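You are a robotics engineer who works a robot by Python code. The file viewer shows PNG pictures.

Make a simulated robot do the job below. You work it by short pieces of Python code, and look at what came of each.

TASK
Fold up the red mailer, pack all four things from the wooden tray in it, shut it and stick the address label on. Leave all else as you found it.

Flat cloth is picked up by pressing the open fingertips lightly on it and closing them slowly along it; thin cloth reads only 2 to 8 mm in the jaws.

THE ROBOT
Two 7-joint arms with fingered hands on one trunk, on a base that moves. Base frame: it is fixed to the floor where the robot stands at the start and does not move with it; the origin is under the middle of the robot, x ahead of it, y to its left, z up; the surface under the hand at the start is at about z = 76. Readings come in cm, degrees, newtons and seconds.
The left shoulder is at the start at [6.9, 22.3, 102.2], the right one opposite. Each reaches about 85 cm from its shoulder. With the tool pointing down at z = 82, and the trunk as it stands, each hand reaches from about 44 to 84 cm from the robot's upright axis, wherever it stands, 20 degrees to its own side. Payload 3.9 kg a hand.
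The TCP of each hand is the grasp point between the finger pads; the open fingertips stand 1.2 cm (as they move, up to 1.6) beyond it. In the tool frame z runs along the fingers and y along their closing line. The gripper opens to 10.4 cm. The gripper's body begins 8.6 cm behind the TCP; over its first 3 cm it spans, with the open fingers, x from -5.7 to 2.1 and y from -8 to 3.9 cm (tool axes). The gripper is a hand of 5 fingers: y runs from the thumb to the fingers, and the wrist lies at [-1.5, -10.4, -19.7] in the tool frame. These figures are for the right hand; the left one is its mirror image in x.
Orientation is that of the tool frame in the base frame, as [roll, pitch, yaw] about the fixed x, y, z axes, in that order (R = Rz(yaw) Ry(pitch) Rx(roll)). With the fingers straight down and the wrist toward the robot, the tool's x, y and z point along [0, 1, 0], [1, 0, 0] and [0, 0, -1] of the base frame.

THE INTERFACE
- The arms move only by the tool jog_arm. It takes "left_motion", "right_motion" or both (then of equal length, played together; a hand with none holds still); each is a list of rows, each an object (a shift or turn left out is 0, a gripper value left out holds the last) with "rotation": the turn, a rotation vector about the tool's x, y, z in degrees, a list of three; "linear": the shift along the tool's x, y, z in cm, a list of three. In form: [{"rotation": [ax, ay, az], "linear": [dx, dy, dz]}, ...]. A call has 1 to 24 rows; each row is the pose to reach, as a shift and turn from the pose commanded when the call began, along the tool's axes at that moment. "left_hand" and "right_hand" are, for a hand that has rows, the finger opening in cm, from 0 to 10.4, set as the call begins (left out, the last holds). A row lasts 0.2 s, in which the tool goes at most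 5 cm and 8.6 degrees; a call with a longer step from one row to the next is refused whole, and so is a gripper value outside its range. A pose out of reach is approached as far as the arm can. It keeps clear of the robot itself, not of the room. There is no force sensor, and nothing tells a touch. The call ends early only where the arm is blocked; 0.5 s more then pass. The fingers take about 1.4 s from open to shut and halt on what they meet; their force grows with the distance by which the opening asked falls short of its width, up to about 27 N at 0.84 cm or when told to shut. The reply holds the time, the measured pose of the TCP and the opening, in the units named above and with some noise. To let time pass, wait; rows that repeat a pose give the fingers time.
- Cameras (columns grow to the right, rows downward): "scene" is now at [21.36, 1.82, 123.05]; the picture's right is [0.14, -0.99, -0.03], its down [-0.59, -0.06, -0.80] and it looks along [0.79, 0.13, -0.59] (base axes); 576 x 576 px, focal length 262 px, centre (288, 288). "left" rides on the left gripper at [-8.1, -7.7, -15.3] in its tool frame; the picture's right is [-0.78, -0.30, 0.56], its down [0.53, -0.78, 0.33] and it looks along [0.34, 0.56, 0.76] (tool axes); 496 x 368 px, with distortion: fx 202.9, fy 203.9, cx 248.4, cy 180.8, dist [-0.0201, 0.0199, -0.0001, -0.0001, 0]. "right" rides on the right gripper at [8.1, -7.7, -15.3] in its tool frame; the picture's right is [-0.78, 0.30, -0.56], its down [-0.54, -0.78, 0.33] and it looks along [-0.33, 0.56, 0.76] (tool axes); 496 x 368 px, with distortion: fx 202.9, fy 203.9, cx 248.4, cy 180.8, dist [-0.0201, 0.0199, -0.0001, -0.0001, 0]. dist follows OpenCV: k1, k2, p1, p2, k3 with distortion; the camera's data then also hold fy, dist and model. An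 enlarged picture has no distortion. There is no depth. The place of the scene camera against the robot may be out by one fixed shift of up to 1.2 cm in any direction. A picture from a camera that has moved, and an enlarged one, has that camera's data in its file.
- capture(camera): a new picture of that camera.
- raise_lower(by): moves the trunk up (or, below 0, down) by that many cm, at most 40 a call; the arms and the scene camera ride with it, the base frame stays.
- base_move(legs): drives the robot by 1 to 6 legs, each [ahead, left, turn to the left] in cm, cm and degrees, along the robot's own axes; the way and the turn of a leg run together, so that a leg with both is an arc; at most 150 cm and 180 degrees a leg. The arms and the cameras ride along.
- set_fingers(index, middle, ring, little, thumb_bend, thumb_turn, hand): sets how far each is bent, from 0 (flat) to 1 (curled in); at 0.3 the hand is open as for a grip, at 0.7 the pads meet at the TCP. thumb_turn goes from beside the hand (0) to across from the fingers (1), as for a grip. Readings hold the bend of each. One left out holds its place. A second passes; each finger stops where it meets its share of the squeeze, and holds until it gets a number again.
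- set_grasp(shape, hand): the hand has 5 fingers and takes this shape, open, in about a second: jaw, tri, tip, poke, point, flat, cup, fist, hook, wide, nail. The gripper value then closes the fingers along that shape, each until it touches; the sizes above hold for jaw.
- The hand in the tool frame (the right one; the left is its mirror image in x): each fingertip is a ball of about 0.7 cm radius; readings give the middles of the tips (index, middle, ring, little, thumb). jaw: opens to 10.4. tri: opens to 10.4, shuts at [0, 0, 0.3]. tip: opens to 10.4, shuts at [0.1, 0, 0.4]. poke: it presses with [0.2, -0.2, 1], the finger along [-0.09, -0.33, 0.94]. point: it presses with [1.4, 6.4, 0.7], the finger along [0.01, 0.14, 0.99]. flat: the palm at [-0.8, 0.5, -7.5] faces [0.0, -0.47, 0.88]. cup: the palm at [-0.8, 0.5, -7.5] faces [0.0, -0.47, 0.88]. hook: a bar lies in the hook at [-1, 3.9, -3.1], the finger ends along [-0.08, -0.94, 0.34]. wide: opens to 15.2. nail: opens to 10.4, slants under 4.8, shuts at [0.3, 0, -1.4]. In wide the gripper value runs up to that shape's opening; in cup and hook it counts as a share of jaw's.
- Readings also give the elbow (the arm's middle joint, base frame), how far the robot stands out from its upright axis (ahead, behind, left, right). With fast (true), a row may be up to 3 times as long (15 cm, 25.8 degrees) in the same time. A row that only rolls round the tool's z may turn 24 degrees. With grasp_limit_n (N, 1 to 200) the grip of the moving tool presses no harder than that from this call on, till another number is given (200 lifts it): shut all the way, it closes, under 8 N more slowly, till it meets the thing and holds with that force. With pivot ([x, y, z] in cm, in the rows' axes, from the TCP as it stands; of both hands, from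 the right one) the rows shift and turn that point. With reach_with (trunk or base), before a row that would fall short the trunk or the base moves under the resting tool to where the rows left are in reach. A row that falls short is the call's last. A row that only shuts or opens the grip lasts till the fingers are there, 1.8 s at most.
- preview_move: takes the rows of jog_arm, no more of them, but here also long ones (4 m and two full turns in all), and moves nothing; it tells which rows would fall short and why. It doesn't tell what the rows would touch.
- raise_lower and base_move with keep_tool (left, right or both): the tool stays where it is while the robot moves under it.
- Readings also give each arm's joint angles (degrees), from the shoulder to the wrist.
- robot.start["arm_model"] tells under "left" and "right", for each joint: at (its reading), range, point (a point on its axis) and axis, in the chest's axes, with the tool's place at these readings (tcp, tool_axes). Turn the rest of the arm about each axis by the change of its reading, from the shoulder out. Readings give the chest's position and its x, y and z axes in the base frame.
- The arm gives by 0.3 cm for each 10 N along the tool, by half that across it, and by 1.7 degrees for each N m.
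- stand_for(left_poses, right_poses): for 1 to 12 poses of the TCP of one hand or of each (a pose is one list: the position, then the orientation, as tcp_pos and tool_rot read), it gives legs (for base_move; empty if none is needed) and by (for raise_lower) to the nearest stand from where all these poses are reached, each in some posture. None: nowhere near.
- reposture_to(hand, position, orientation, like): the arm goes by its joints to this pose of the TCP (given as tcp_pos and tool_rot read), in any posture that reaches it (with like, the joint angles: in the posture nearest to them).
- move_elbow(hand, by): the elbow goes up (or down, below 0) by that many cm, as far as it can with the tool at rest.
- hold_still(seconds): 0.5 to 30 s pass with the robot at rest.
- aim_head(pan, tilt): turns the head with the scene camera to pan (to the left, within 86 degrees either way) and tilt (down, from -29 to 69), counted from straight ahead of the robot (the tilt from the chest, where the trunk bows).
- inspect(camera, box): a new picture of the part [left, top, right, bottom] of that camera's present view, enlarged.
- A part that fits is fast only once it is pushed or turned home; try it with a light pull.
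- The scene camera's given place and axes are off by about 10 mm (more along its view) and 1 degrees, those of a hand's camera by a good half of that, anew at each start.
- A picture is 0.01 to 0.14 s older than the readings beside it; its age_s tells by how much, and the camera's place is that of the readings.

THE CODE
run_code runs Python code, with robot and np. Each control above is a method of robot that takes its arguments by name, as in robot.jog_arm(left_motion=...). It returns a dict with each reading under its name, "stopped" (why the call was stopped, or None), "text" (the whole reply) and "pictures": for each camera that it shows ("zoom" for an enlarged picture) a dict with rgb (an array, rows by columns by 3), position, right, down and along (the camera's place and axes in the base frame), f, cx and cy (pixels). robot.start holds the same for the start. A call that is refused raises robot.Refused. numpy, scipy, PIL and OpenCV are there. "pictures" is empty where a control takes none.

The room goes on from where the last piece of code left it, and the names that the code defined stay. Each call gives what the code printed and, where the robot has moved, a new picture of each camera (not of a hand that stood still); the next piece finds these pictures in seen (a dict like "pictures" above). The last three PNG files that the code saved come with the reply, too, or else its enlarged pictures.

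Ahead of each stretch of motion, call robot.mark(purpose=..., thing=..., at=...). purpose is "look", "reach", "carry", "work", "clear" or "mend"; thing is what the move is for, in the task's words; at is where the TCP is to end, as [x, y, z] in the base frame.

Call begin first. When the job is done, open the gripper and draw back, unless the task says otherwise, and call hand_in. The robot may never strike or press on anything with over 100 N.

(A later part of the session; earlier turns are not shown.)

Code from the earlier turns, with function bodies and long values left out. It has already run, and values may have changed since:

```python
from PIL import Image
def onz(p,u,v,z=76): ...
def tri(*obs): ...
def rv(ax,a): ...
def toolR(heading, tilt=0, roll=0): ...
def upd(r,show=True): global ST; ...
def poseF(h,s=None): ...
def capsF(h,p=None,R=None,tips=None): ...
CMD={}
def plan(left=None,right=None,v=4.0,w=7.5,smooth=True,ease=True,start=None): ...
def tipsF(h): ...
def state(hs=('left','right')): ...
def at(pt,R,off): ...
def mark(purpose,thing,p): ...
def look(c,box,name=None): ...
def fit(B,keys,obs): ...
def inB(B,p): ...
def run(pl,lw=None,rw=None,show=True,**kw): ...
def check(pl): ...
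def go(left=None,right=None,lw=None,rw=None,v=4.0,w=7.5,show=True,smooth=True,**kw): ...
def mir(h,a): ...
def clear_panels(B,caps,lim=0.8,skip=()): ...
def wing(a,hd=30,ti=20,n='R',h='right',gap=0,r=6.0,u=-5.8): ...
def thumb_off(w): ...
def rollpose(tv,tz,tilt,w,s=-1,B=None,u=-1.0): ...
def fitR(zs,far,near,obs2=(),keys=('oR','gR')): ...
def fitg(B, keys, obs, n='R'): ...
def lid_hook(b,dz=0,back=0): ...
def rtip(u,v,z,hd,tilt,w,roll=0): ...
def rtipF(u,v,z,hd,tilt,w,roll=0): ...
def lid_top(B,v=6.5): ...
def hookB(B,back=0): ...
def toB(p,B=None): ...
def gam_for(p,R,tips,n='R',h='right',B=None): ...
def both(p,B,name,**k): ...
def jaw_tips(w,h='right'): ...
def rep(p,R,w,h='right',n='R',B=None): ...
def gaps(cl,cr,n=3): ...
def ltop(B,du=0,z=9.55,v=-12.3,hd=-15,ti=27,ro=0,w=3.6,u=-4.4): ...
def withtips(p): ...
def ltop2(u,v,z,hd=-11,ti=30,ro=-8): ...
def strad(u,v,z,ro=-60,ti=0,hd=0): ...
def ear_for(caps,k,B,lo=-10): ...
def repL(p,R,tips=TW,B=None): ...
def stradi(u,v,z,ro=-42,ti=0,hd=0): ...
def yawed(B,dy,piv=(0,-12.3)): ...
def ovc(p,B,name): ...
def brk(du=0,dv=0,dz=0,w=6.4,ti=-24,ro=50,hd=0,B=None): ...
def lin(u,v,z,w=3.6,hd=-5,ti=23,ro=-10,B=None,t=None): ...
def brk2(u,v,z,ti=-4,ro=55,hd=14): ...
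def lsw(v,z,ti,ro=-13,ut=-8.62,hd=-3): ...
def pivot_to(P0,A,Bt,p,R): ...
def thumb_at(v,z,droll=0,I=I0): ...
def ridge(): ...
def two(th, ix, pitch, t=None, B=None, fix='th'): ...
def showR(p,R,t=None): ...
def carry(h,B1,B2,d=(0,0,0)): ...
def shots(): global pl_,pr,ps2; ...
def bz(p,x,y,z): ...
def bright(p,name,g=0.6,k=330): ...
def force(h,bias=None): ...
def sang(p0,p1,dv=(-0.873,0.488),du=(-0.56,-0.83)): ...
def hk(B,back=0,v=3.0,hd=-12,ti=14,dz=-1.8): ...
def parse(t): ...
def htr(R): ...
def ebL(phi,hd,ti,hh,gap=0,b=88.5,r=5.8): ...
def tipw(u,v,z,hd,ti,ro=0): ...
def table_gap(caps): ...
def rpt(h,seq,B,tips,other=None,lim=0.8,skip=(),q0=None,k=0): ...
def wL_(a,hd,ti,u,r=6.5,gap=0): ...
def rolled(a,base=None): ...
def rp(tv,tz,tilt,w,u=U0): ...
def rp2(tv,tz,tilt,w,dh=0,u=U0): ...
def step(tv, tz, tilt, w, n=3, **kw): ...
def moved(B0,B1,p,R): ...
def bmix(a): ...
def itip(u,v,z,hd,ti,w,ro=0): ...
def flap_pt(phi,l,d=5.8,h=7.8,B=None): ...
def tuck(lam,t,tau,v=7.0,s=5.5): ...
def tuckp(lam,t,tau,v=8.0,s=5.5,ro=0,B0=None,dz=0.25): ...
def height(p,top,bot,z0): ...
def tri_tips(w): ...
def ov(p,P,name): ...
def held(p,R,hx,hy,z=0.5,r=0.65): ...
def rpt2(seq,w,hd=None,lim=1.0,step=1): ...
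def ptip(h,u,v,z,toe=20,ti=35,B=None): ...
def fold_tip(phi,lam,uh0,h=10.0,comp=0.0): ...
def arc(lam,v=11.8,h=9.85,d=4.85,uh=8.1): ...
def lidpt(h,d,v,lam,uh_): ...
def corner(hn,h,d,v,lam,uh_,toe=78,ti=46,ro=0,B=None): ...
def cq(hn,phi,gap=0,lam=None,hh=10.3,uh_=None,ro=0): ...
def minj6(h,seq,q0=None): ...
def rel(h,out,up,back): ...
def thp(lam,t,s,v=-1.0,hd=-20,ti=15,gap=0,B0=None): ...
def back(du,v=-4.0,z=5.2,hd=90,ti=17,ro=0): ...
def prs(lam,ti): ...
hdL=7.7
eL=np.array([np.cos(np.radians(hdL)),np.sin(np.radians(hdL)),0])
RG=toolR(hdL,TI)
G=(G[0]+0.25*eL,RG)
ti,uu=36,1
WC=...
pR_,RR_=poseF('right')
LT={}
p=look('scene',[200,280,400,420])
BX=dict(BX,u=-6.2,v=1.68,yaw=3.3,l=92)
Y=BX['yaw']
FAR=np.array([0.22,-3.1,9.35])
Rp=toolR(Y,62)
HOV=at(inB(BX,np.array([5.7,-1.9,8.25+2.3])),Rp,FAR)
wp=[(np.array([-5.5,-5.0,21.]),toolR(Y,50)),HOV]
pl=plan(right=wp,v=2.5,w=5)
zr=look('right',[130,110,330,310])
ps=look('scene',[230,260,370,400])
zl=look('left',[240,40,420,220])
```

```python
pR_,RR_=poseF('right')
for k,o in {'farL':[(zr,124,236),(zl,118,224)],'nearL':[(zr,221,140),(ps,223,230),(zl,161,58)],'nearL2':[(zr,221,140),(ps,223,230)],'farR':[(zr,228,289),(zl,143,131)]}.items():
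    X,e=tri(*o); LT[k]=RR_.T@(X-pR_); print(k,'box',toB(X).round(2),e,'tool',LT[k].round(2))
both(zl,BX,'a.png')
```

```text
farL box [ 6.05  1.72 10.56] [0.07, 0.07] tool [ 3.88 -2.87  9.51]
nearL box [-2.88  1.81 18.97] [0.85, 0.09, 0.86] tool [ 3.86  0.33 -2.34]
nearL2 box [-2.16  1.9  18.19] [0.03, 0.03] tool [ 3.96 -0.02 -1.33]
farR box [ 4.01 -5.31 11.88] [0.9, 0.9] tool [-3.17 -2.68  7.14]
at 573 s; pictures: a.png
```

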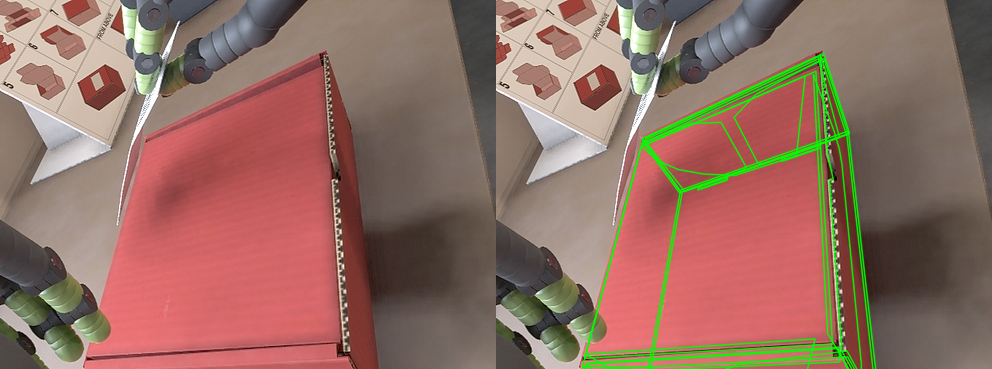

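```python
PIN=np.array([0,0,0.3]); c=toB(pR_+RR_@PIN); print(c.round(2))
vv=c[1]+0.1
def pin(u,z,ti): return at(inB(BX,np.array([u,vv,z])),toolR(Y,ti),PIN)
WR=[pin(c[0]-0.35,c[2]-2.35,62),pin(-2.7,13.0,64),pin(-3.65,10.65,66)]
TL=jaw_tips(3.5,'left')
def dab(u,z,hd=-85,ti=0,v=-1.9): return at(inB(BX,np.array([u,v,z+0.7])),toolR(Y+hd,ti),[0,0,0.36])
WL=[dab(3.5,13.5,-72,10,9),dab(4.0,11.0,-85,0,-1.0)]
pl=plan(left=WL,right=WR,v=1.6,w=4)
print(len(pl['left']),minj6('left',pl['left']),minj6('right',pl['right']))
for a,b in zip(pl['left'],pl['right']):
    ca=capsF('left',*a,TL); cb=capsF('right',*b); print(toB(a[0]).round(1),toB(b[0]).round(1),gaps(ca,cb,1),clear_panels(BX,ca,1),clear_panels(BX,cb,1),table_gap(cb))
a=dab(4.0,8.2); print(gaps(capsF('left',*a,TL),cb,1),[toB(a[0]+a[1]@t).round(1) for t in TL])
```

```text
[-0.74 -2.08 17.45]
14 (np.float64(-43.0), np.float64(3.0), array([ 84.,  23., -79.,  82.,  96., -62., -28.]), np.float64(0.01), array([-20.,  36.,  29.]), np.float64(111.0)) (np.float64(-54.0), np.float64(2.0), array([  8.,  18., -55., 118., -82., -54.,  81.]), np.float64(0.02), array([-48., -29.,   3.]), np.float64(126.0))
[ 1.1 15.  15. ] [-1.1 -2.1 17.3] [(np.float64(11.6), 5, 6)] {} {} (14.1, 0)
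[ 1.7 13.8 14.9] [-1.1 -2.  16.7] [(np.float64(10.5), 5, 6)] {} {} (13.5, 0)
[ 2.4 12.6 14.9] [-1.2 -2.  16.1] [(np.float64(9.5), 5, 6)] {} {} (13.0, 0)
[ 2.9 11.3 14.8] [-1.3 -2.  15.5] [(np.float64(8.6), 5, 6)] {} {} (12.5, 0)
[ 3.3 10.  14.6] [-1.5 -2.  15. ] [(np.float64(7.7), 5, 6)] {} {} (11.9, 0)
[ 3.5  8.7 14.5] [-1.8 -2.  14.5] [(np.float64(7.1), 5, 6)] {} {} (11.4, 0)
[ 3.7  7.3 14.3] [-2.2 -2.  14. ] [(np.float64(6.4), 6, 6)] {} {} (11.1, 0)
[ 3.8  5.9 14.1] [-2.6 -2.  13.6] [(np.float64(5.9), 6, 6)] {} {} (10.7, 0)
[ 3.9  4.6 13.8] [-3.  -2.  13.1] [(np.float64(5.6), 6, 6)] {} {} (10.3, 0)
[ 4.   3.3 13.4] [-3.2 -2.  12.6] [(np.float64(5.4), 6, 6)] {} {} (9.9, 0)
[ 4.1  2.  13. ] [-3.5 -2.  12. ] [(np.float64(5.3), 6, 6)] {} {} (9.4, 0)
[ 4.1  0.6 12.6] [-3.7 -2.  11.5] [(np.float64(5.5), 6, 6)] {} {} (9.0, 0)
[ 4.  -0.4 12.3] [-3.9 -2.  11. ] [(np.float64(5.6), 6, 9)] {} {} (8.6, 1)
[ 4.  -1.  12.1] [-3.9 -2.  10.8] [(np.float64(5.6), 6, 9)] {} {'f': (0.8, 16)} (8.3, 1)
[(np.float64(5.9), 6, 9)] [array([ 3.6, -4.4,  8.9]), array([ 5.3, -4.2,  8.9]), array([ 7. , -4.1,  9.2]), array([ 8.4, -3.9, 10.7]), array([3.8, 0.6, 9. ])]
at 573 s; pictures: none, as the robot has not moved
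```

```python
mark('carry','address label',WR[-1][0])
check(pl); r=run(pl,lw=3.5,grasp_limit_n=12)
for h in ('left','right'): print([toB(t).round(1) for t in tipsF(h)])
zr=look('right',[100,110,330,310]); bright(zr,'a.png')
ps=look('scene',[230,270,370,410]); Image.fromarray(ps['rgb']).save('b.png')
zl=look('left',[200,80,440,300]); bright(zl,'c.png')
```

```text
left t 577.4 F [-2.07  0.97 12.14] err [0.08 0.06 0.08] 0.1 deg w 3.4 q [84.4, 23.2, -78.5, 82.2, 95.2, -62.1, -27.5] elbowF [-20.  36.  30.]
   tipsF [[-2.29, -1.54, 11.68], [-0.67, -1.33, 11.75], [0.98, -1.11, 12.09], [2.59, -1.04, 13.39], [-2.45, 3.59, 11.85]] tool [[-0.58, 2.45, 0.46], [1.05, 2.47, 0.38], [2.71, 2.49, 0.04], [4.31, 2.66, -1.26], [0.0, -2.65, 0.29]]
right t 577.4 F [-9.95 -0.39 10.87] err [0.05 0.13 0.09] 0.4 deg w 0.0 q [8.4, 17.7, -54.9, 118.6, -82.0, -54.6, 80.0] elbowF [-48. -28.   3.]
   tipsF [[-9.56, 0.44, 11.04], [-9.6, -1.12, 10.98], [-15.93, -3.29, 13.17], [-16.42, -4.38, 13.25], [-10.13, -0.39, 10.06]] tool [[0.8, 0.34, 0.33], [-0.75, 0.23, 0.24], [-2.58, -0.42, -6.53], [-3.65, -0.57, -7.06], [0.01, -0.81, 0.17]]
[array([ 3.7, -3.4, 11.7]), array([ 5.3, -3.3, 11.8]), array([ 7. , -3.2, 12.1]), array([ 8.6, -3.2, 13.4]), array([ 3.9,  1.7, 11.8])]
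[array([-3.4, -1. , 11. ]), array([-3.6, -2.6, 11. ]), array([-10. ,  -4.4,  13.2]), array([-10.6,  -5.5,  13.3]), array([-4. , -1.8, 10.1])]
at 577 s; pictures: scene, right, left, a.png, b.png, c.png
```

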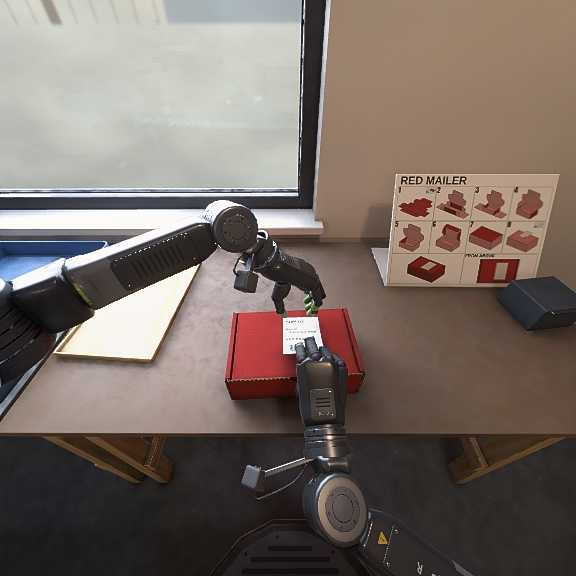

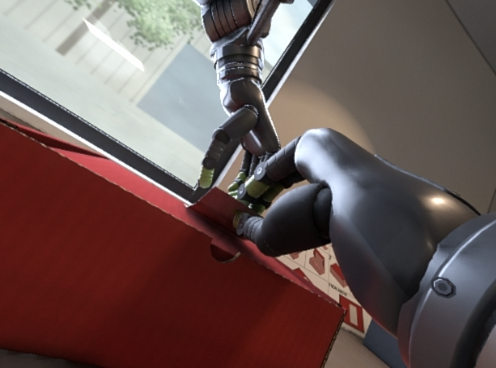

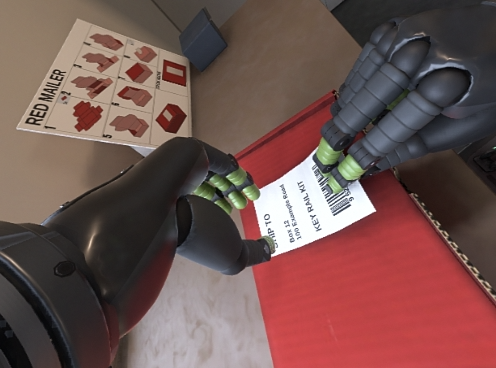

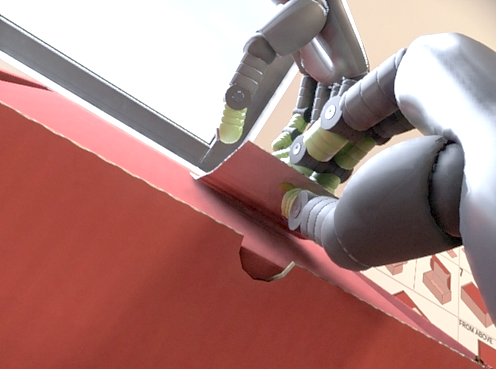

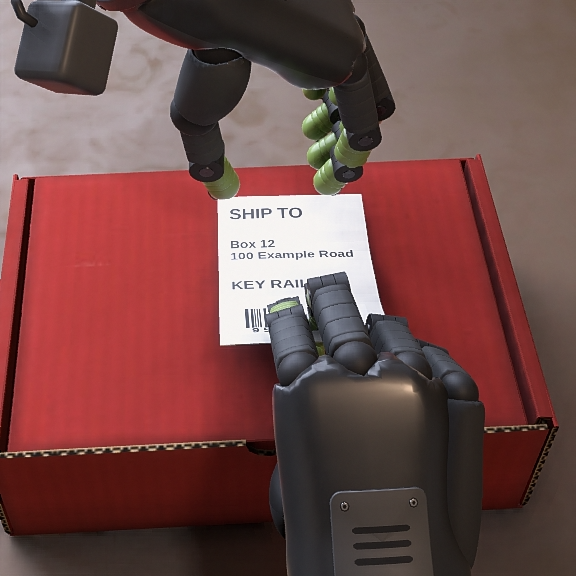

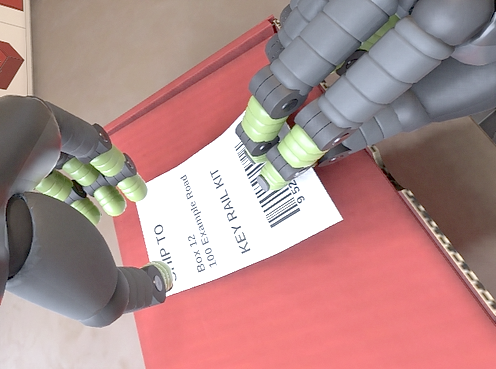

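```python
print([toB(onz(ps,x,y,8.25)).round(2) for x,y in ((218,196),(362,194),(20,178),(478,157))])
a=dab(3.95,7.85,-85,0,-2.0)
mark('work','address label',a[0])
r=go(left=[dab(3.95,9.0,-85,0,-2.0),a],v=0.8)
print([toB(t).round(2) for t in tipsF('left')])
zl=look('left',[200,80,440,300]); bright(zl,'c.png')
ps=look('scene',[230,270,370,410]); Image.fromarray(ps['rgb']).save('b.png')
```

```text
[array([5.89, 1.79, 8.25]), array([ 5.59, -5.83,  8.25]), array([ 7.75, 12.37,  8.25]), array([  7.82, -12.52,   8.25])]
left t 579.2 F [-2.26 -0.31  9.34] err [-0.12 -0.22  0.43] 0.3 deg w 3.66 q [82.7, 21.6, -80.7, 80.7, 94.0, -58.9, -28.1] elbowF [-20.  35.  28.]
   tipsF [[-2.47, -2.82, 8.87], [-0.77, -2.55, 9.08], [0.79, -2.37, 9.29], [2.4, -2.3, 10.58], [-2.67, 2.4, 9.03]] tool [[-0.58, 2.45, 0.46], [1.14, 2.43, 0.25], [2.71, 2.49, 0.04], [4.31, 2.66, -1.26], [0.0, -2.74, 0.31]]
[array([ 3.47, -4.71,  8.87]), array([ 5.18, -4.53,  9.08]), array([ 6.75, -4.45,  9.29]), array([ 8.36, -4.47, 10.58]), array([3.57, 0.51, 9.03])]
at 579 s; pictures: scene, left, c.png, b.png
```

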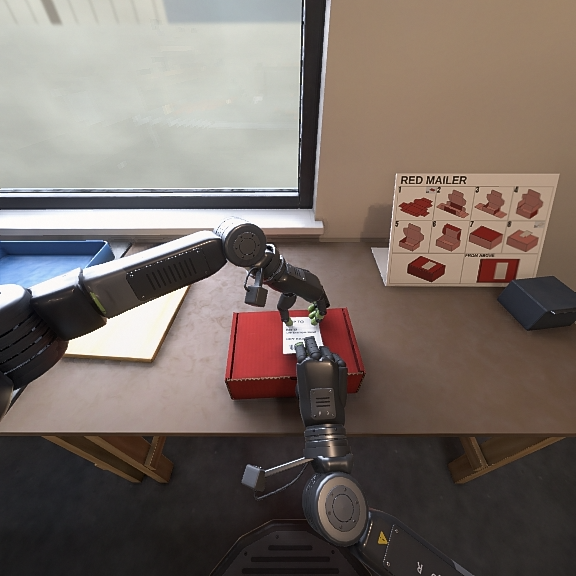

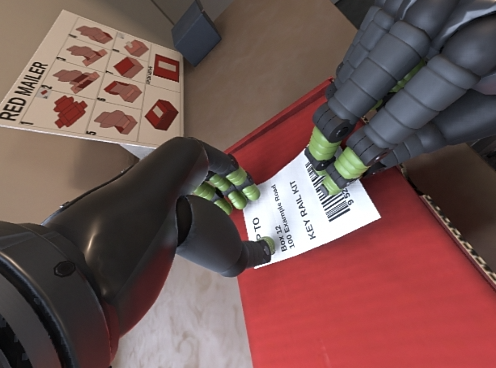

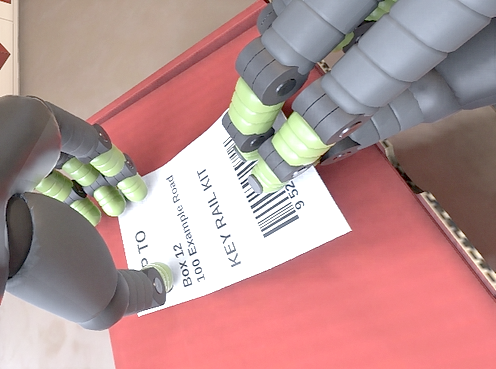

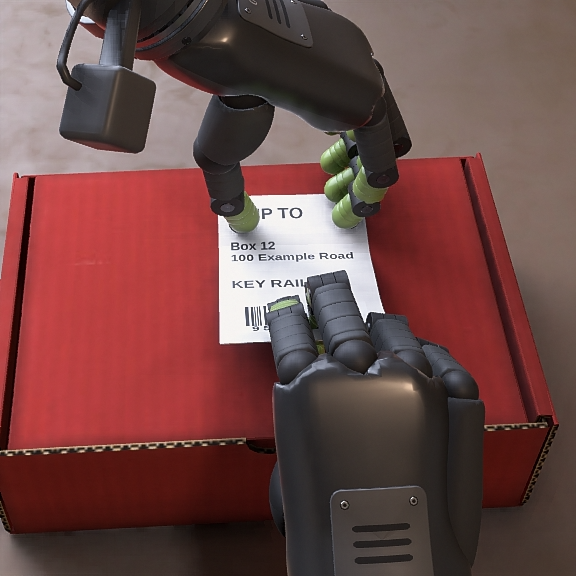

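```python
p0,R0=CMD['right']; eB=rv([0,0,1],Y)@np.array([1.,0,0])
mark('clear','address label',p0-5*eB)
r=run({'right':[(p0,R0)]},rw=1.9,show=False); print(ST['right_width'],[toB(t).round(1) for t in tipsF('right')])
r=go(right=[(p0-2.5*eB+[0,0,0.15],R0),(p0-5*eB+[0,0,0.8],R0)],v=1.0)
zl=look('left',[200,80,440,300]); bright(zl,'c.png')
ps=look('scene',[230,270,370,410]); Image.fromarray(ps['rgb']).save('b.png')
zr=look('right',[100,110,330,310]); bright(zr,'a.png')
```

```text
2.34 [array([-2.7, -1. , 12.1]), array([-2.8, -2.7, 12.3]), array([-9.3, -4.3, 12.5]), array([-9.9, -5.4, 12.7]), array([-4.5, -1.9,  8.7])]
right t 583.7 F [-14.87  -0.72  11.52] err [ 0.13  0.08 -0.06] 0.4 deg w 2.01 q [3.0, 20.0, -58.7, 125.1, -86.6, -57.8, 78.2] elbowF [-51. -29.   3.]
   tipsF [[-13.84, 0.14, 12.8], [-13.77, -1.56, 12.92], [-20.11, -3.49, 13.19], [-20.61, -4.63, 13.31], [-15.36, -0.7, 9.63]] tool [[0.8, 1.61, 0.45], [-0.9, 1.71, 0.38], [-2.49, -0.69, -5.59], [-3.6, -0.81, -6.16], [0.06, -1.92, 0.32]]
at 584 s; pictures: scene, right, c.png, b.png, a.png
```

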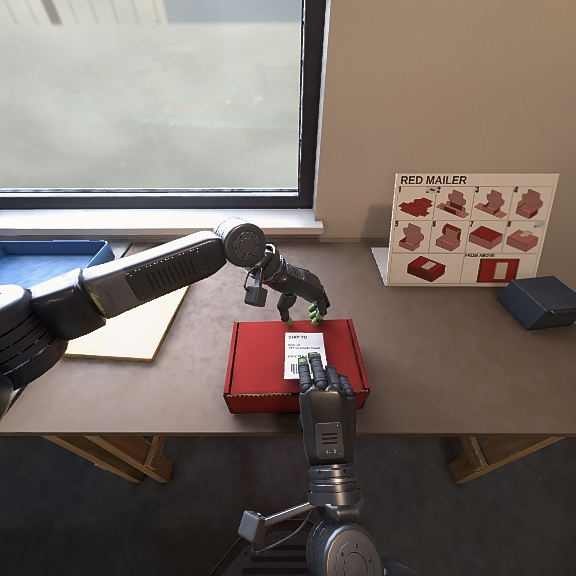

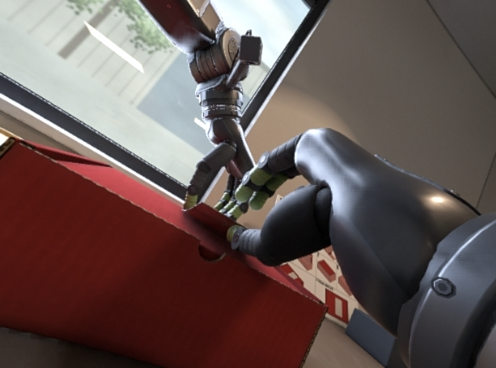

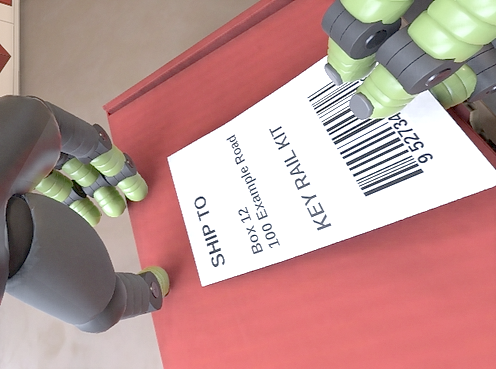

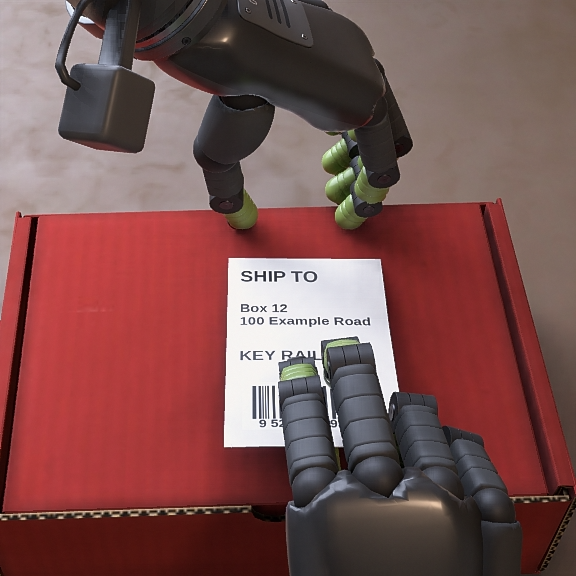

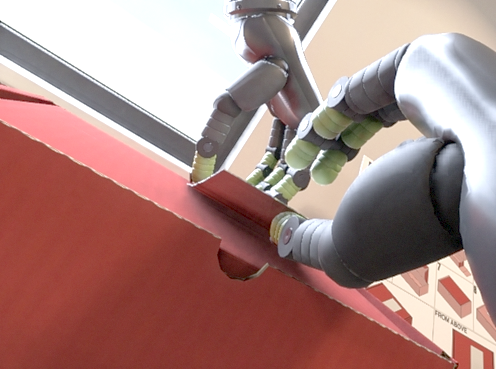

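```python
zr=look('right',[185,185,275,265]); bright(zr,'a.png')
zl=look('left',[340,80,450,190]); Image.fromarray(zl['rgb']).save('c.png')
p=look('scene',[200,290,400,430]); 
B2=fit(dict(BX),['u','v','yaw'],[(p,'f',(-7.95,12.25,0),(94,447)),(p,'f',(-16.05,12.25,0),(74,397)),(p,'f',(-16.05,-12.25,0),(484,385))]); both(p,B2,'b.png')
state(['left','right'])
```

```text
fit {'u': -9.57, 'v': 1.31, 'yaw': 1.61} res [0.07 0.1  0.15]
left t 583.7 F [-2.37 -0.3   9.6 ] err [-0.23 -0.21  0.69] 0.4 deg w 3.65 q [82.6, 21.6, -80.6, 80.8, 94.2, -58.8, -28.2] elbowF [-20.  35.  28.]
   tipsF [[-2.62, -2.87, 9.2], [-0.89, -2.54, 9.35], [0.67, -2.36, 9.56], [2.28, -2.29, 10.85], [-2.5, 2.51, 9.32]] tool [[-0.62, 2.51, 0.41], [1.14, 2.43, 0.25], [2.71, 2.49, 0.04], [4.31, 2.66, -1.26], [0.28, -2.8, 0.26]]
right t 583.7 F [-14.87  -0.72  11.52] err [ 0.13  0.08 -0.06] 0.4 deg w 2.01 q [3.0, 20.0, -58.7, 125.1, -86.6, -57.8, 78.2] elbowF [-51. -29.   3.]
   tipsF [[-13.84, 0.14, 12.8], [-13.77, -1.56, 12.92], [-20.11, -3.49, 13.19], [-20.61, -4.63, 13.31], [-15.36, -0.7, 9.63]] tool [[0.8, 1.61, 0.45], [-0.9, 1.71, 0.38], [-2.49, -0.69, -5.59], [-3.6, -0.81, -6.16], [0.06, -1.92, 0.32]]
at 584 s; pictures: a.png, c.png, b.png
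```

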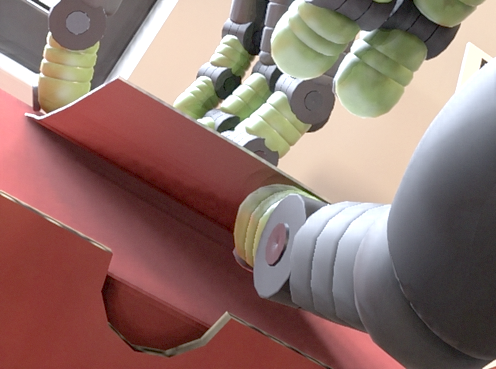

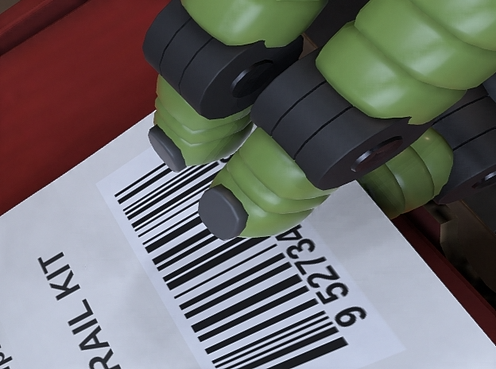

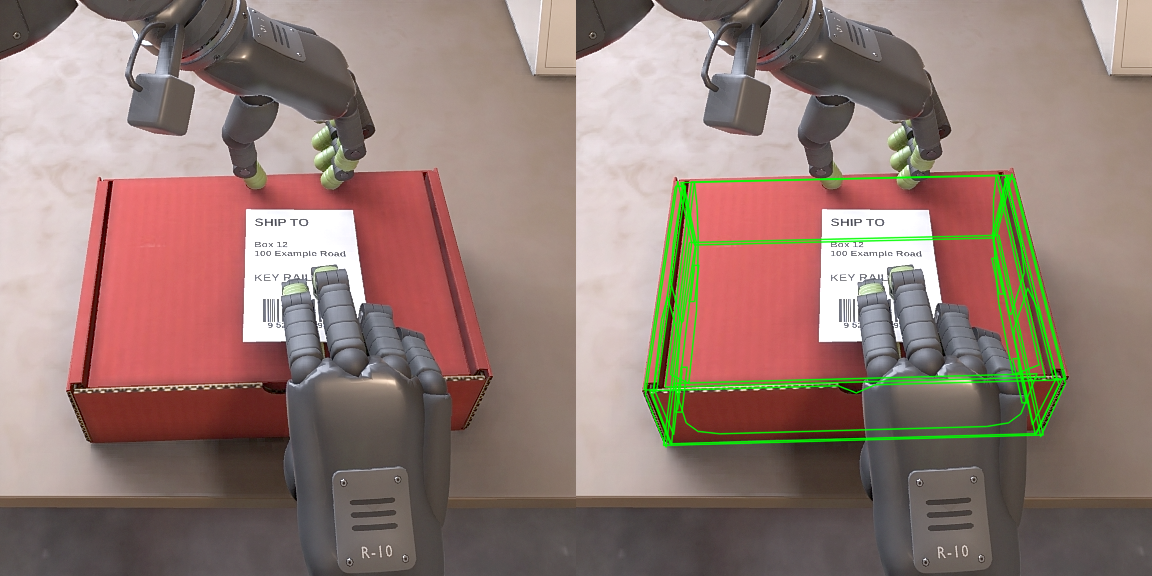

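```python
B2=fit(dict(BX),['u','v','yaw'],[(p,'f',(-7.95,12.25,0),(95,442)),(p,'f',(-16.05,12.25,0),(73,391)),(p,'f',(-16.05,-12.25,0),(486,378)),(p,'f',(-7.95,-12.25,0),(461,429))]); both(p,B2,'b.png')
print('far corners',[toB(onz(p,x,y,8.25),B2).round(2) for x,y in ((247,209),(353,210))],'box back corners',[toB(onz(p,x,y,8.3),B2).round(2) for x,y in ((100,180),(436,171))])
X,e=tri((p,244,341),(zr,117,79)); print('nearL',toB(X,B2).round(2),e)
print('thumb',toB(tipsF('right')[4],B2).round(2),[toB(t,B2).round(1) for t in tipsF('left')])
```

```text
fit {'u': -9.17, 'v': 1.31, 'yaw': 1.98} res [0.07 0.09 0.09 0.1 ]
far corners [array([4.66, 1.71, 8.25]), array([ 4.32, -5.87,  8.25])] box back corners [array([ 7.64, 12.53,  8.3 ]), array([  7.63, -12.52,   8.3 ])]
nearL [-6.46  2.18 10.37] [0.02, 0.02]
thumb [-6.26 -1.79  9.63] [array([ 6.4, -4.4,  9.2]), array([ 8.1, -4.1,  9.4]), array([ 9.7, -4. ,  9.6]), array([11.3, -4. , 10.9]), array([6.7, 1. , 9.3])]
at 584 s; pictures: b.png
```

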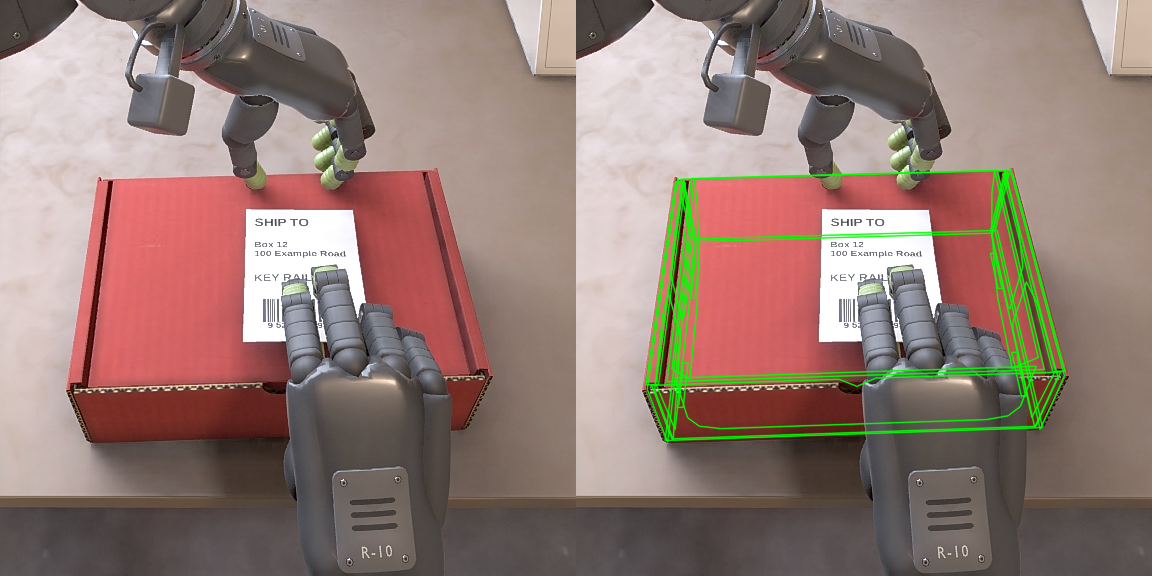

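```python
BX=B2; Y=BX['yaw']; eB=rv([0,0,1],Y)@np.array([1.,0,0])
p0,R0=CMD['right']; pl0,Rl0=CMD['left']
mark('mend','address label',p0+1.2*eB)
r=go(right=[(p0+1.2*eB+[0,0,0.1],R0)],left=[(pl0+[0,0,0.3],Rl0)],v=0.4)
p=look('scene',[200,290,400,430]); both(p,BX,'b.png')
zr=look('right',[185,185,275,265]); bright(zr,'a.png')
zl=look('left',[200,80,440,300]); bright(zl,'c.png')
```

```text
left t 586.3 F [-2.19 -0.34  9.41] err [-0.04 -0.26  0.2 ] 0.3 deg w 3.72 q [82.7, 21.6, -80.6, 80.8, 94.1, -58.9, -28.1] elbowF [-20.  35.  28.]
   tipsF [[-2.34, -2.99, 9.03], [-0.68, -2.55, 8.94], [0.86, -2.41, 9.37], [2.47, -2.34, 10.66], [-2.58, 2.3, 9.1]] tool [[-0.54, 2.59, 0.39], [1.17, 2.4, 0.47], [2.71, 2.49, 0.04], [4.31, 2.66, -1.26], [0.0, -2.67, 0.3]]
right t 586.3 F [-13.68  -0.62  11.67] err [ 0.12  0.15 -0.01] 0.4 deg w 2.07 q [4.2, 19.2, -57.7, 124.2, -85.0, -57.0, 77.8] elbowF [-50. -29.   3.]
   tipsF [[-12.65, 0.25, 12.95], [-12.58, -1.45, 13.07], [-18.91, -3.4, 13.35], [-19.42, -4.54, 13.48], [-14.29, -0.7, 9.6]] tool [[0.8, 1.61, 0.45], [-0.9, 1.71, 0.38], [-2.49, -0.69, -5.59], [-3.6, -0.81, -6.16], [-0.04, -2.14, 0.29]]
at 586 s; pictures: scene, right, b.png, a.png, c.png
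```

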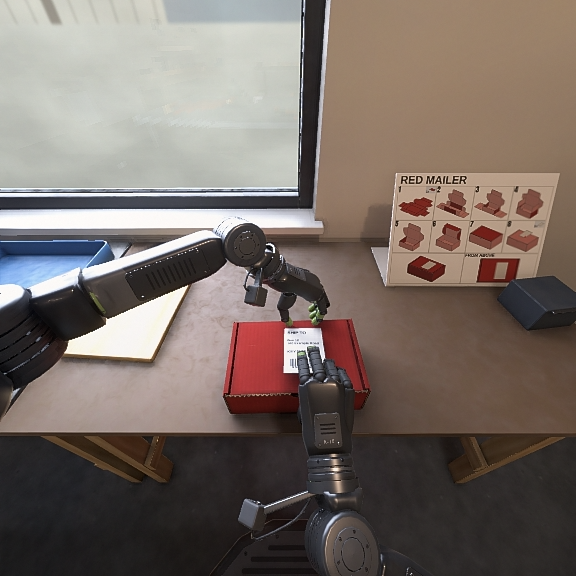

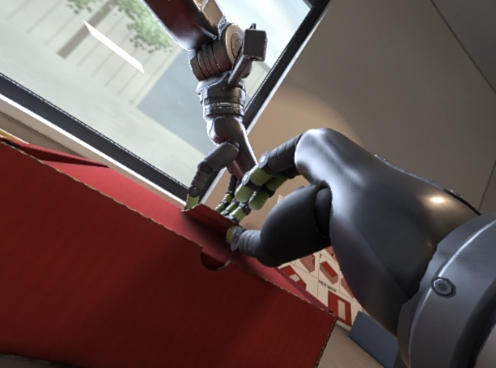

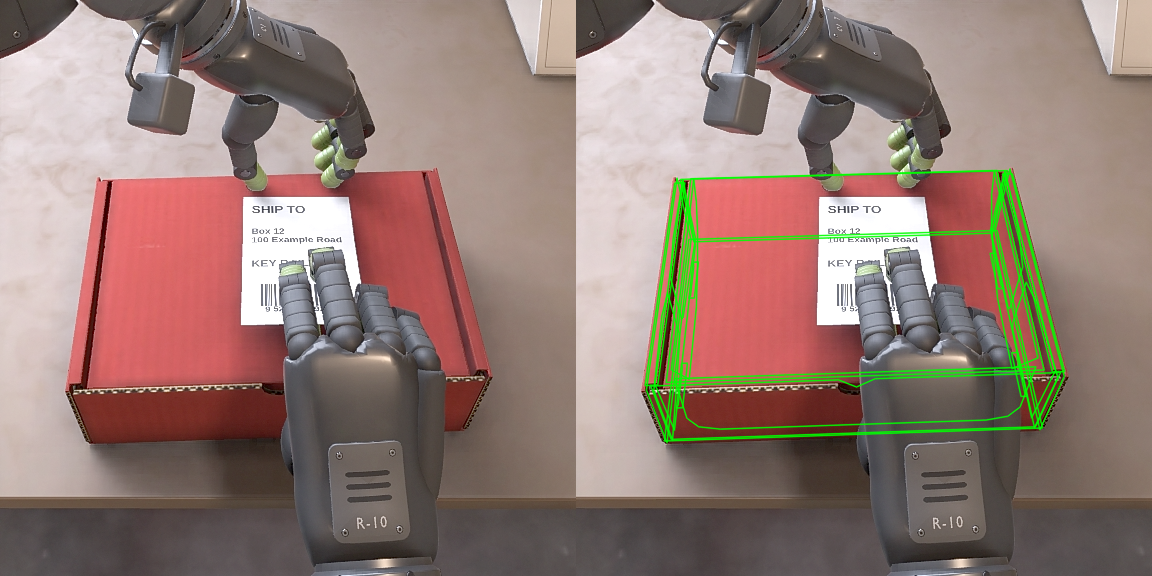

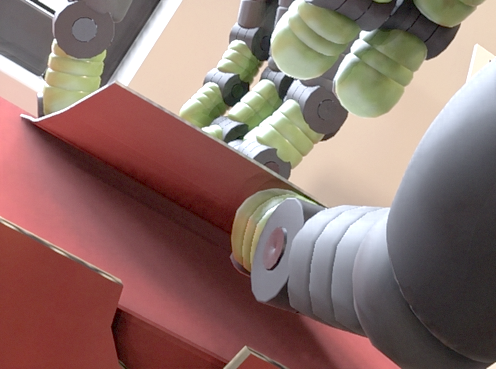

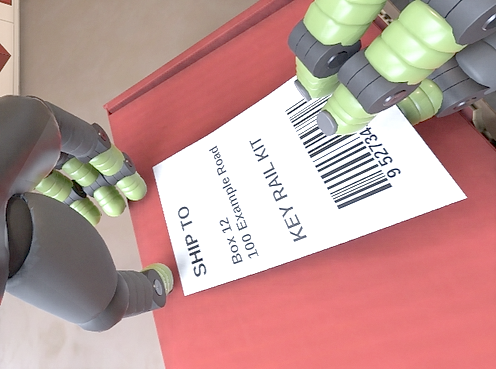

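```python
print('far corners',[toB(onz(p,x,y,8.4)).round(2) for x,y in ((243,197),(348,197))])
pl0,Rl0=CMD['left']
a=dab(2.2,7.9,-85,0,-1.75)
mark('work','address label',a[0])
r=go(left=[(pl0+[0,0,1.0],Rl0),dab(3.2,9.6,-85,0,-1.75),dab(2.2,9.2,-85,0,-1.75),a],v=0.9)
print([toB(t).round(2) for t in tipsF('left')])
p0,R0=CMD['right']
mark('clear','address label',p0-4*eB+[0,0,1.5])
r=go(right=[(p0-1.6*eB+[0,0,0.25],R0),(p0-4*eB+[0,0,1.3],R0)],v=0.8)
p=look('scene',[200,290,400,430]); both(p,BX,'b.png')
zr=look('right',[165,165,275,265]); bright(zr,'a.png')
zl=look('left',[200,80,440,300]); bright(zl,'c.png')
```

```text
far corners [array([5.65, 1.93, 8.4 ]), array([ 5.39, -5.66,  8.4 ])]
left t 589.0 F [-7.13 -0.67  9.47] err [-0.22 -0.31  0.51] 0.2 deg w 3.52 q [82.3, 25.4, -82.4, 92.7, 90.4, -57.0, -20.3] elbowF [-21.  37.  28.]
   tipsF [[-7.37, -3.06, 9.04], [-5.75, -2.86, 9.18], [-4.14, -2.82, 9.43], [-2.53, -2.79, 10.73], [-7.34, 1.93, 9.14]] tool [[-0.53, 2.34, 0.44], [1.1, 2.34, 0.29], [2.71, 2.49, 0.04], [4.31, 2.66, -1.26], [0.11, -2.61, 0.32]]
[array([ 1.65, -4.43,  9.04]), array([ 3.27, -4.29,  9.18]), array([ 4.89, -4.3 ,  9.43]), array([ 6.5 , -4.32, 10.73]), array([1.85, 0.55, 9.14])]
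right t 591.2 F [-17.91  -0.65  13.01] err [-0.12  0.25  0.03] 0.3 deg w 2.0 q [-0.7, 20.2, -60.8, 129.7, -89.3, -58.9, 75.1] elbowF [-53. -30.   4.]
   tipsF [[-16.89, 0.21, 14.29], [-16.82, -1.49, 14.41], [-23.15, -3.43, 14.68], [-23.66, -4.57, 14.8], [-18.44, -0.66, 11.25]] tool [[0.8, 1.61, 0.45], [-0.9, 1.71, 0.38], [-2.49, -0.69, -5.59], [-3.6, -0.81, -6.16], [0.03, -1.82, 0.24]]
at 591 s; pictures: scene, right, left, b.png, a.png, c.png
```

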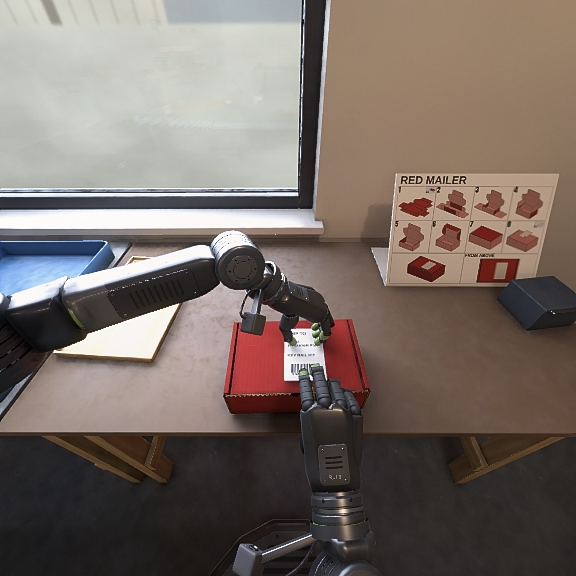

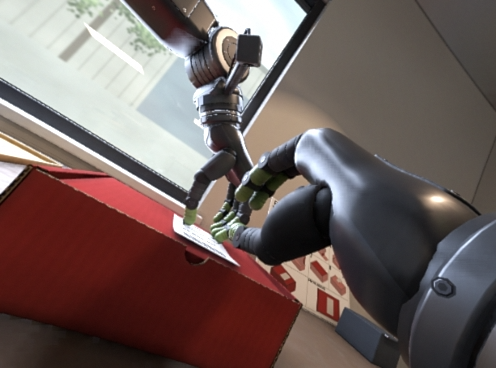

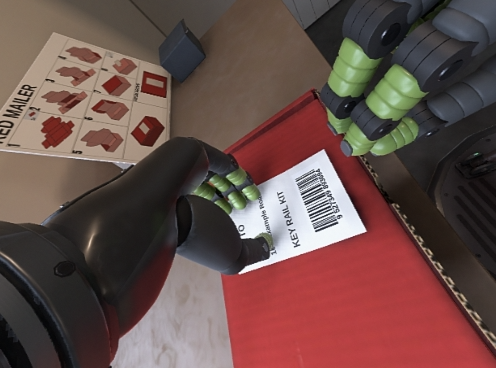

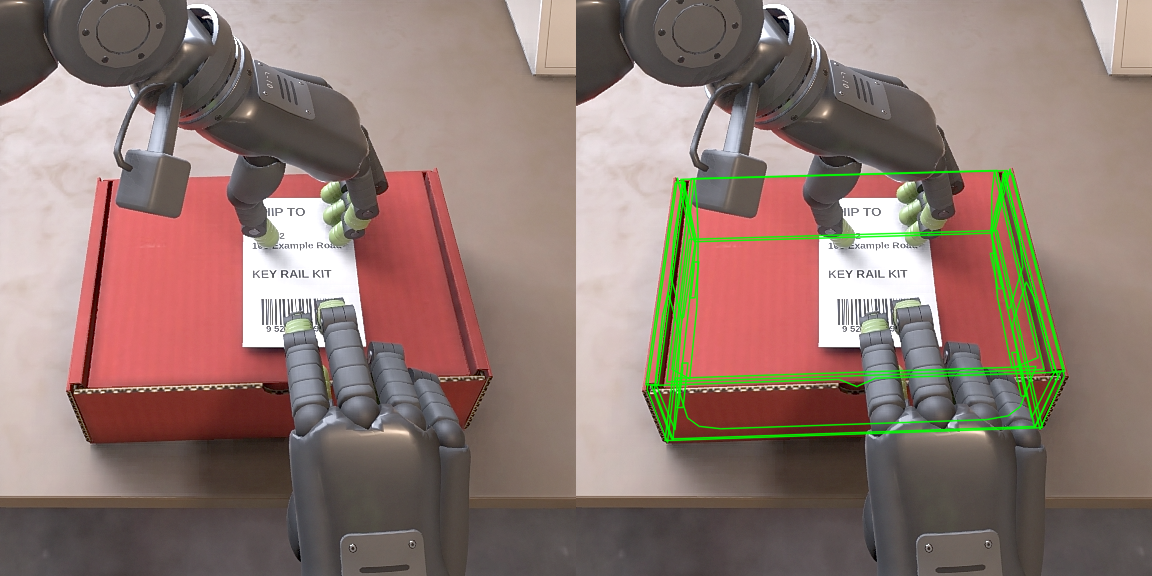

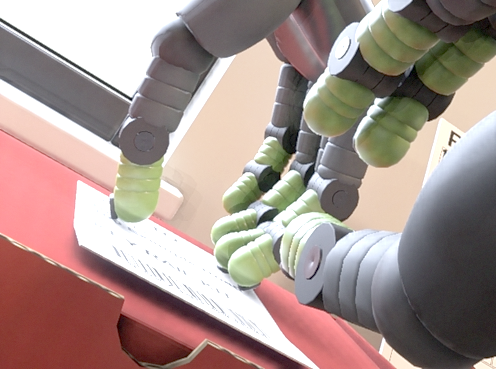

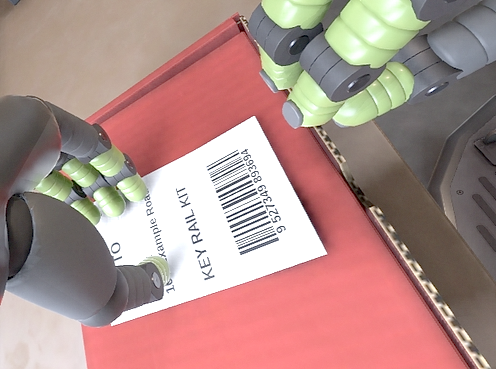

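```python
Rr=toolR(Y,62); STOP=(inB(BX,np.array([-9.55,-2.2,5.9])),Rr); PRE=(inB(BX,np.array([-11.5,-2.2,8.0])),Rr)
pl=plan(right=[PRE,STOP],v=1.6); rpt('right',pl['right'],BX,tri_tips(0),other=capsF('left'),lim=1.0,k=0)
a=dab(-4.7,7.85,-85,0,-1.75); print(gaps(capsF('left',*a),capsF('right',*STOP,tri_tips(0)),1)); pl2=plan(left=[a],v=1); print(minj6('left',pl2['left']))
```

```text
[-18.4  -1.   12.5] [-8.6 -2.8 12.9] [ -1.  21. -61. 129. -90. -59.  76.] 0.01 {} tab (10.7, 16) 8.2
[-19.3  -1.1  11.6] [-9.6 -2.9 12. ] [ -3.  21. -62. 129. -92. -60.  78.] 0.0 {} tab (9.9, 17) 9.3
[-20.   -1.2  10.5] [-10.3  -3.   10.9] [ -4.  22. -63. 128. -93. -61.  79.] 0.0 {} tab (8.9, 17) 10.2
[-20.5  -1.3   9.3] [-10.7  -3.    9.7] [ -5.  22. -63. 127. -94. -62.  81.] 0.0 {} tab (7.6, 17) 10.8
[-20.6  -1.3   8. ] [-10.8  -3.1   8.4] [ -5.  22. -63. 125. -94. -62.  82.] 0.0 {} tab (6.3, 17) 11.0
[-19.9  -1.3   6.9] [-10.2  -3.1   7.3] [ -4.  22. -62. 123. -94. -62.  84.] 0.0 {} tab (5.2, 17) 10.4
[-19.1  -1.2   6.2] [-9.4 -3.1  6.6] [ -3.  22. -62. 121. -94. -62.  86.] 0.0 {'f': (0.4, 9)} tab (4.6, 17) 9.7
[-18.6  -1.2   5.9] [-8.9 -3.1  6.3] [ -3.  22. -62. 121. -93. -62.  86.] 0.01 {'f': (-0.1, 9), 't': (0.6, 9)} tab (4.3, 17) 9.3
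[(np.float64(3.0), 6, 6)]
(np.float64(-55.0), np.float64(2.0), array([ 82.,  30., -85., 108.,  82., -55.,  -7.]), np.float64(0.01), array([-22.,  39.,  28.]), np.float64(108.0))
at 591 s; pictures: none, as the robot has not moved
```

```python
STOP=(inB(BX,np.array([-9.7,-2.2,5.9])),Rr)
mark('reach','red mailer front wall',STOP[0])
r=go(right=[PRE,STOP],rw=0,v=1.8,left=[dab(2.2,8.08,-85,0,-1.75)])
mark('work','address label',a[0])
r=go(left=[dab(-4.6,7.88,-85,0,-1.7)],v=0.8)
print([toB(t).round(2) for t in tipsF('left')])
p=look('scene',[200,290,400,430]); both(p,BX,'b.png')
zl=look('left',[200,80,440,300]); bright(zl,'c.png')
```

```text
left t 593.1 F [-7.09 -0.55  9.45] err [-0.18 -0.19  0.31] 0.1 deg w 3.58 q [82.4, 25.6, -82.3, 93.0, 90.3, -57.0, -20.2] elbowF [-21.  37.  28.]
   tipsF [[-7.41, -3.04, 9.06], [-5.69, -2.91, 9.02], [-4.1, -2.69, 9.42], [-2.5, -2.66, 10.72], [-7.44, 2.06, 9.14]] tool [[-0.62, 2.43, 0.39], [1.11, 2.51, 0.43], [2.71, 2.49, 0.04], [4.31, 2.66, -1.26], [-0.03, -2.63, 0.3]]
right t 593.1 F [-18.72  -1.01   5.77] err [ 0.07  0.22 -0.13] 0.1 deg w 0.0 q [-2.8, 22.1, -62.2, 120.7, -93.6, -62.0, 86.5] elbowF [-54. -31.   4.]
   tipsF [[-18.28, -0.04, 5.78], [-18.27, -2.0, 5.8], [-24.36, -3.84, 8.05], [-24.84, -4.82, 8.2], [-18.6, -0.97, 5.45]] tool [[0.95, 0.23, 0.41], [-1.01, 0.23, 0.35], [-2.62, -0.67, -6.14], [-3.58, -0.78, -6.67], [0.03, -0.22, 0.25]]
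left t 595.9 F [-13.72  -0.6    9.27] err [-0.01 -0.05  0.33] 0.2 deg w 3.47 q [82.2, 29.6, -85.0, 108.2, 82.4, -55.1, -6.4] elbowF [-22.  39.  28.]
   tipsF [[-14.01, -3.08, 8.87], [-12.23, -3.03, 8.89], [-10.73, -2.74, 9.23], [-9.12, -2.71, 10.54], [-14.1, 1.94, 8.99]] tool [[-0.59, 2.42, 0.4], [1.19, 2.59, 0.39], [2.71, 2.49, 0.04], [4.31, 2.66, -1.26], [-0.07, -2.57, 0.27]]
[array([-4.99, -4.22,  8.87]), array([-3.2 , -4.23,  8.89]), array([-1.7 , -4.  ,  9.23]), array([-0.09, -4.02, 10.54]), array([-4.91,  0.8 ,  8.99])]
at 596 s; pictures: scene, right, left, b.png, c.png
```

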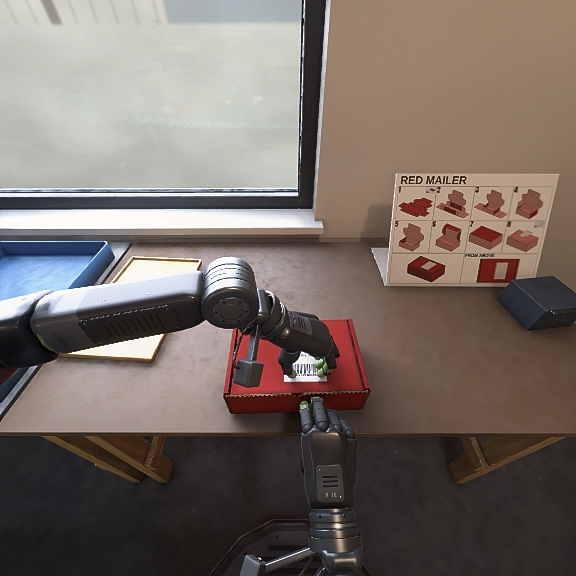

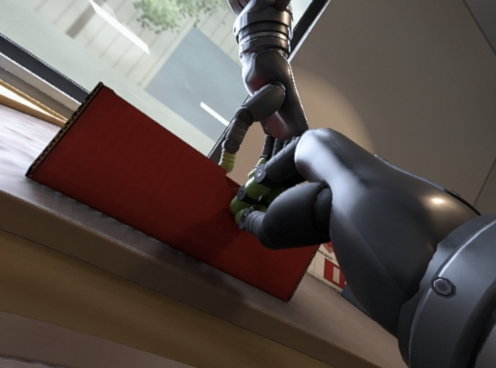

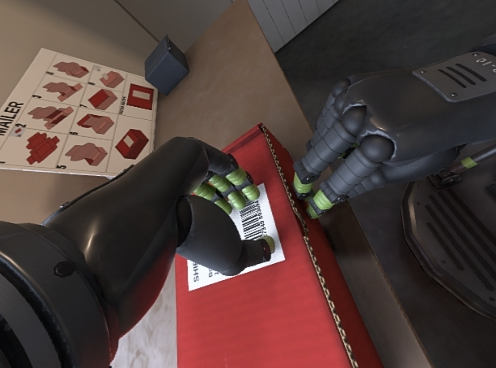

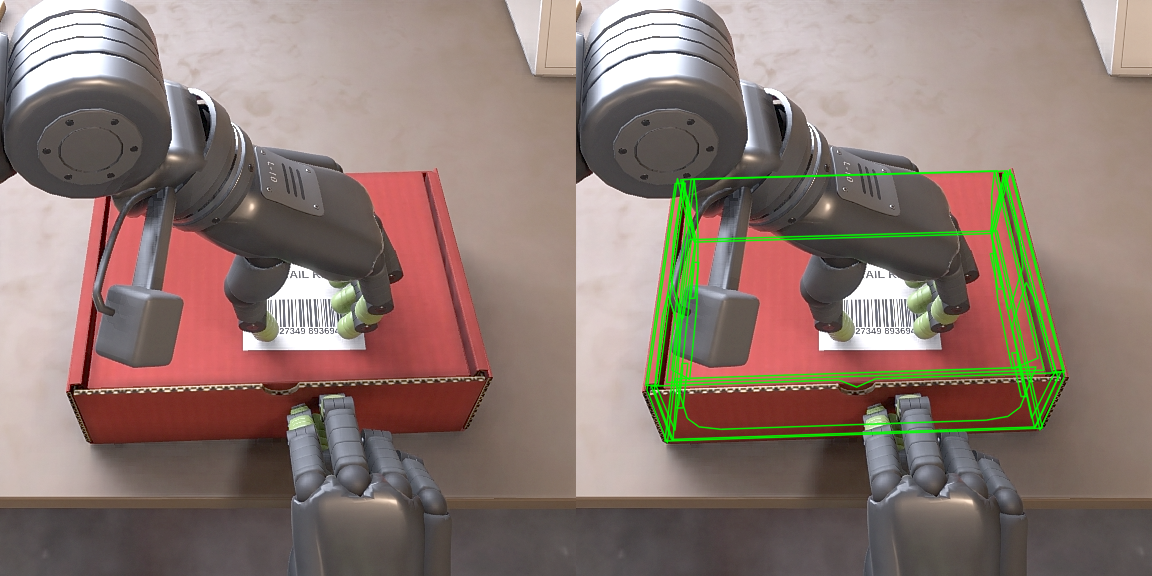

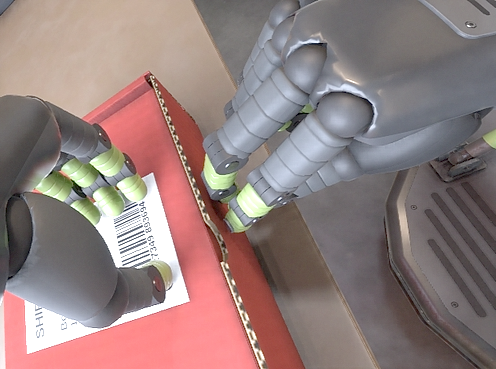

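```python
mark('reach','address label',dab(4.9,8.1,-85,0,-1.6)[0])
r=go(left=[dab(-4.3,9.6,-85,0,-1.7),dab(0,10.4,-85,0,-1.7),dab(4.9,9.8,-85,0,-1.6)],v=2.0)
p=look('scene',[260,315,350,405]); Image.fromarray(p['rgb']).save('b.png')
zl=look('left',[240,120,420,280]); bright(zl,'c.png')
```

```text
left t 597.9 F [-4.22 -0.27 10.95] err [-0.   -0.15  0.09] 0.2 deg w 3.48 q [83.3, 23.3, -79.7, 86.1, 93.5, -60.5, -25.3] elbowF [-20.  36.  29.]
   tipsF [[-4.51, -2.74, 10.54], [-2.8, -2.46, 10.53], [-1.23, -2.41, 10.89], [0.38, -2.39, 12.19], [-4.6, 2.28, 10.68]] tool [[-0.59, 2.42, 0.4], [1.15, 2.35, 0.41], [2.71, 2.49, 0.04], [4.31, 2.66, -1.26], [-0.07, -2.57, 0.27]]
at 598 s; pictures: scene, left, b.png, c.png
```

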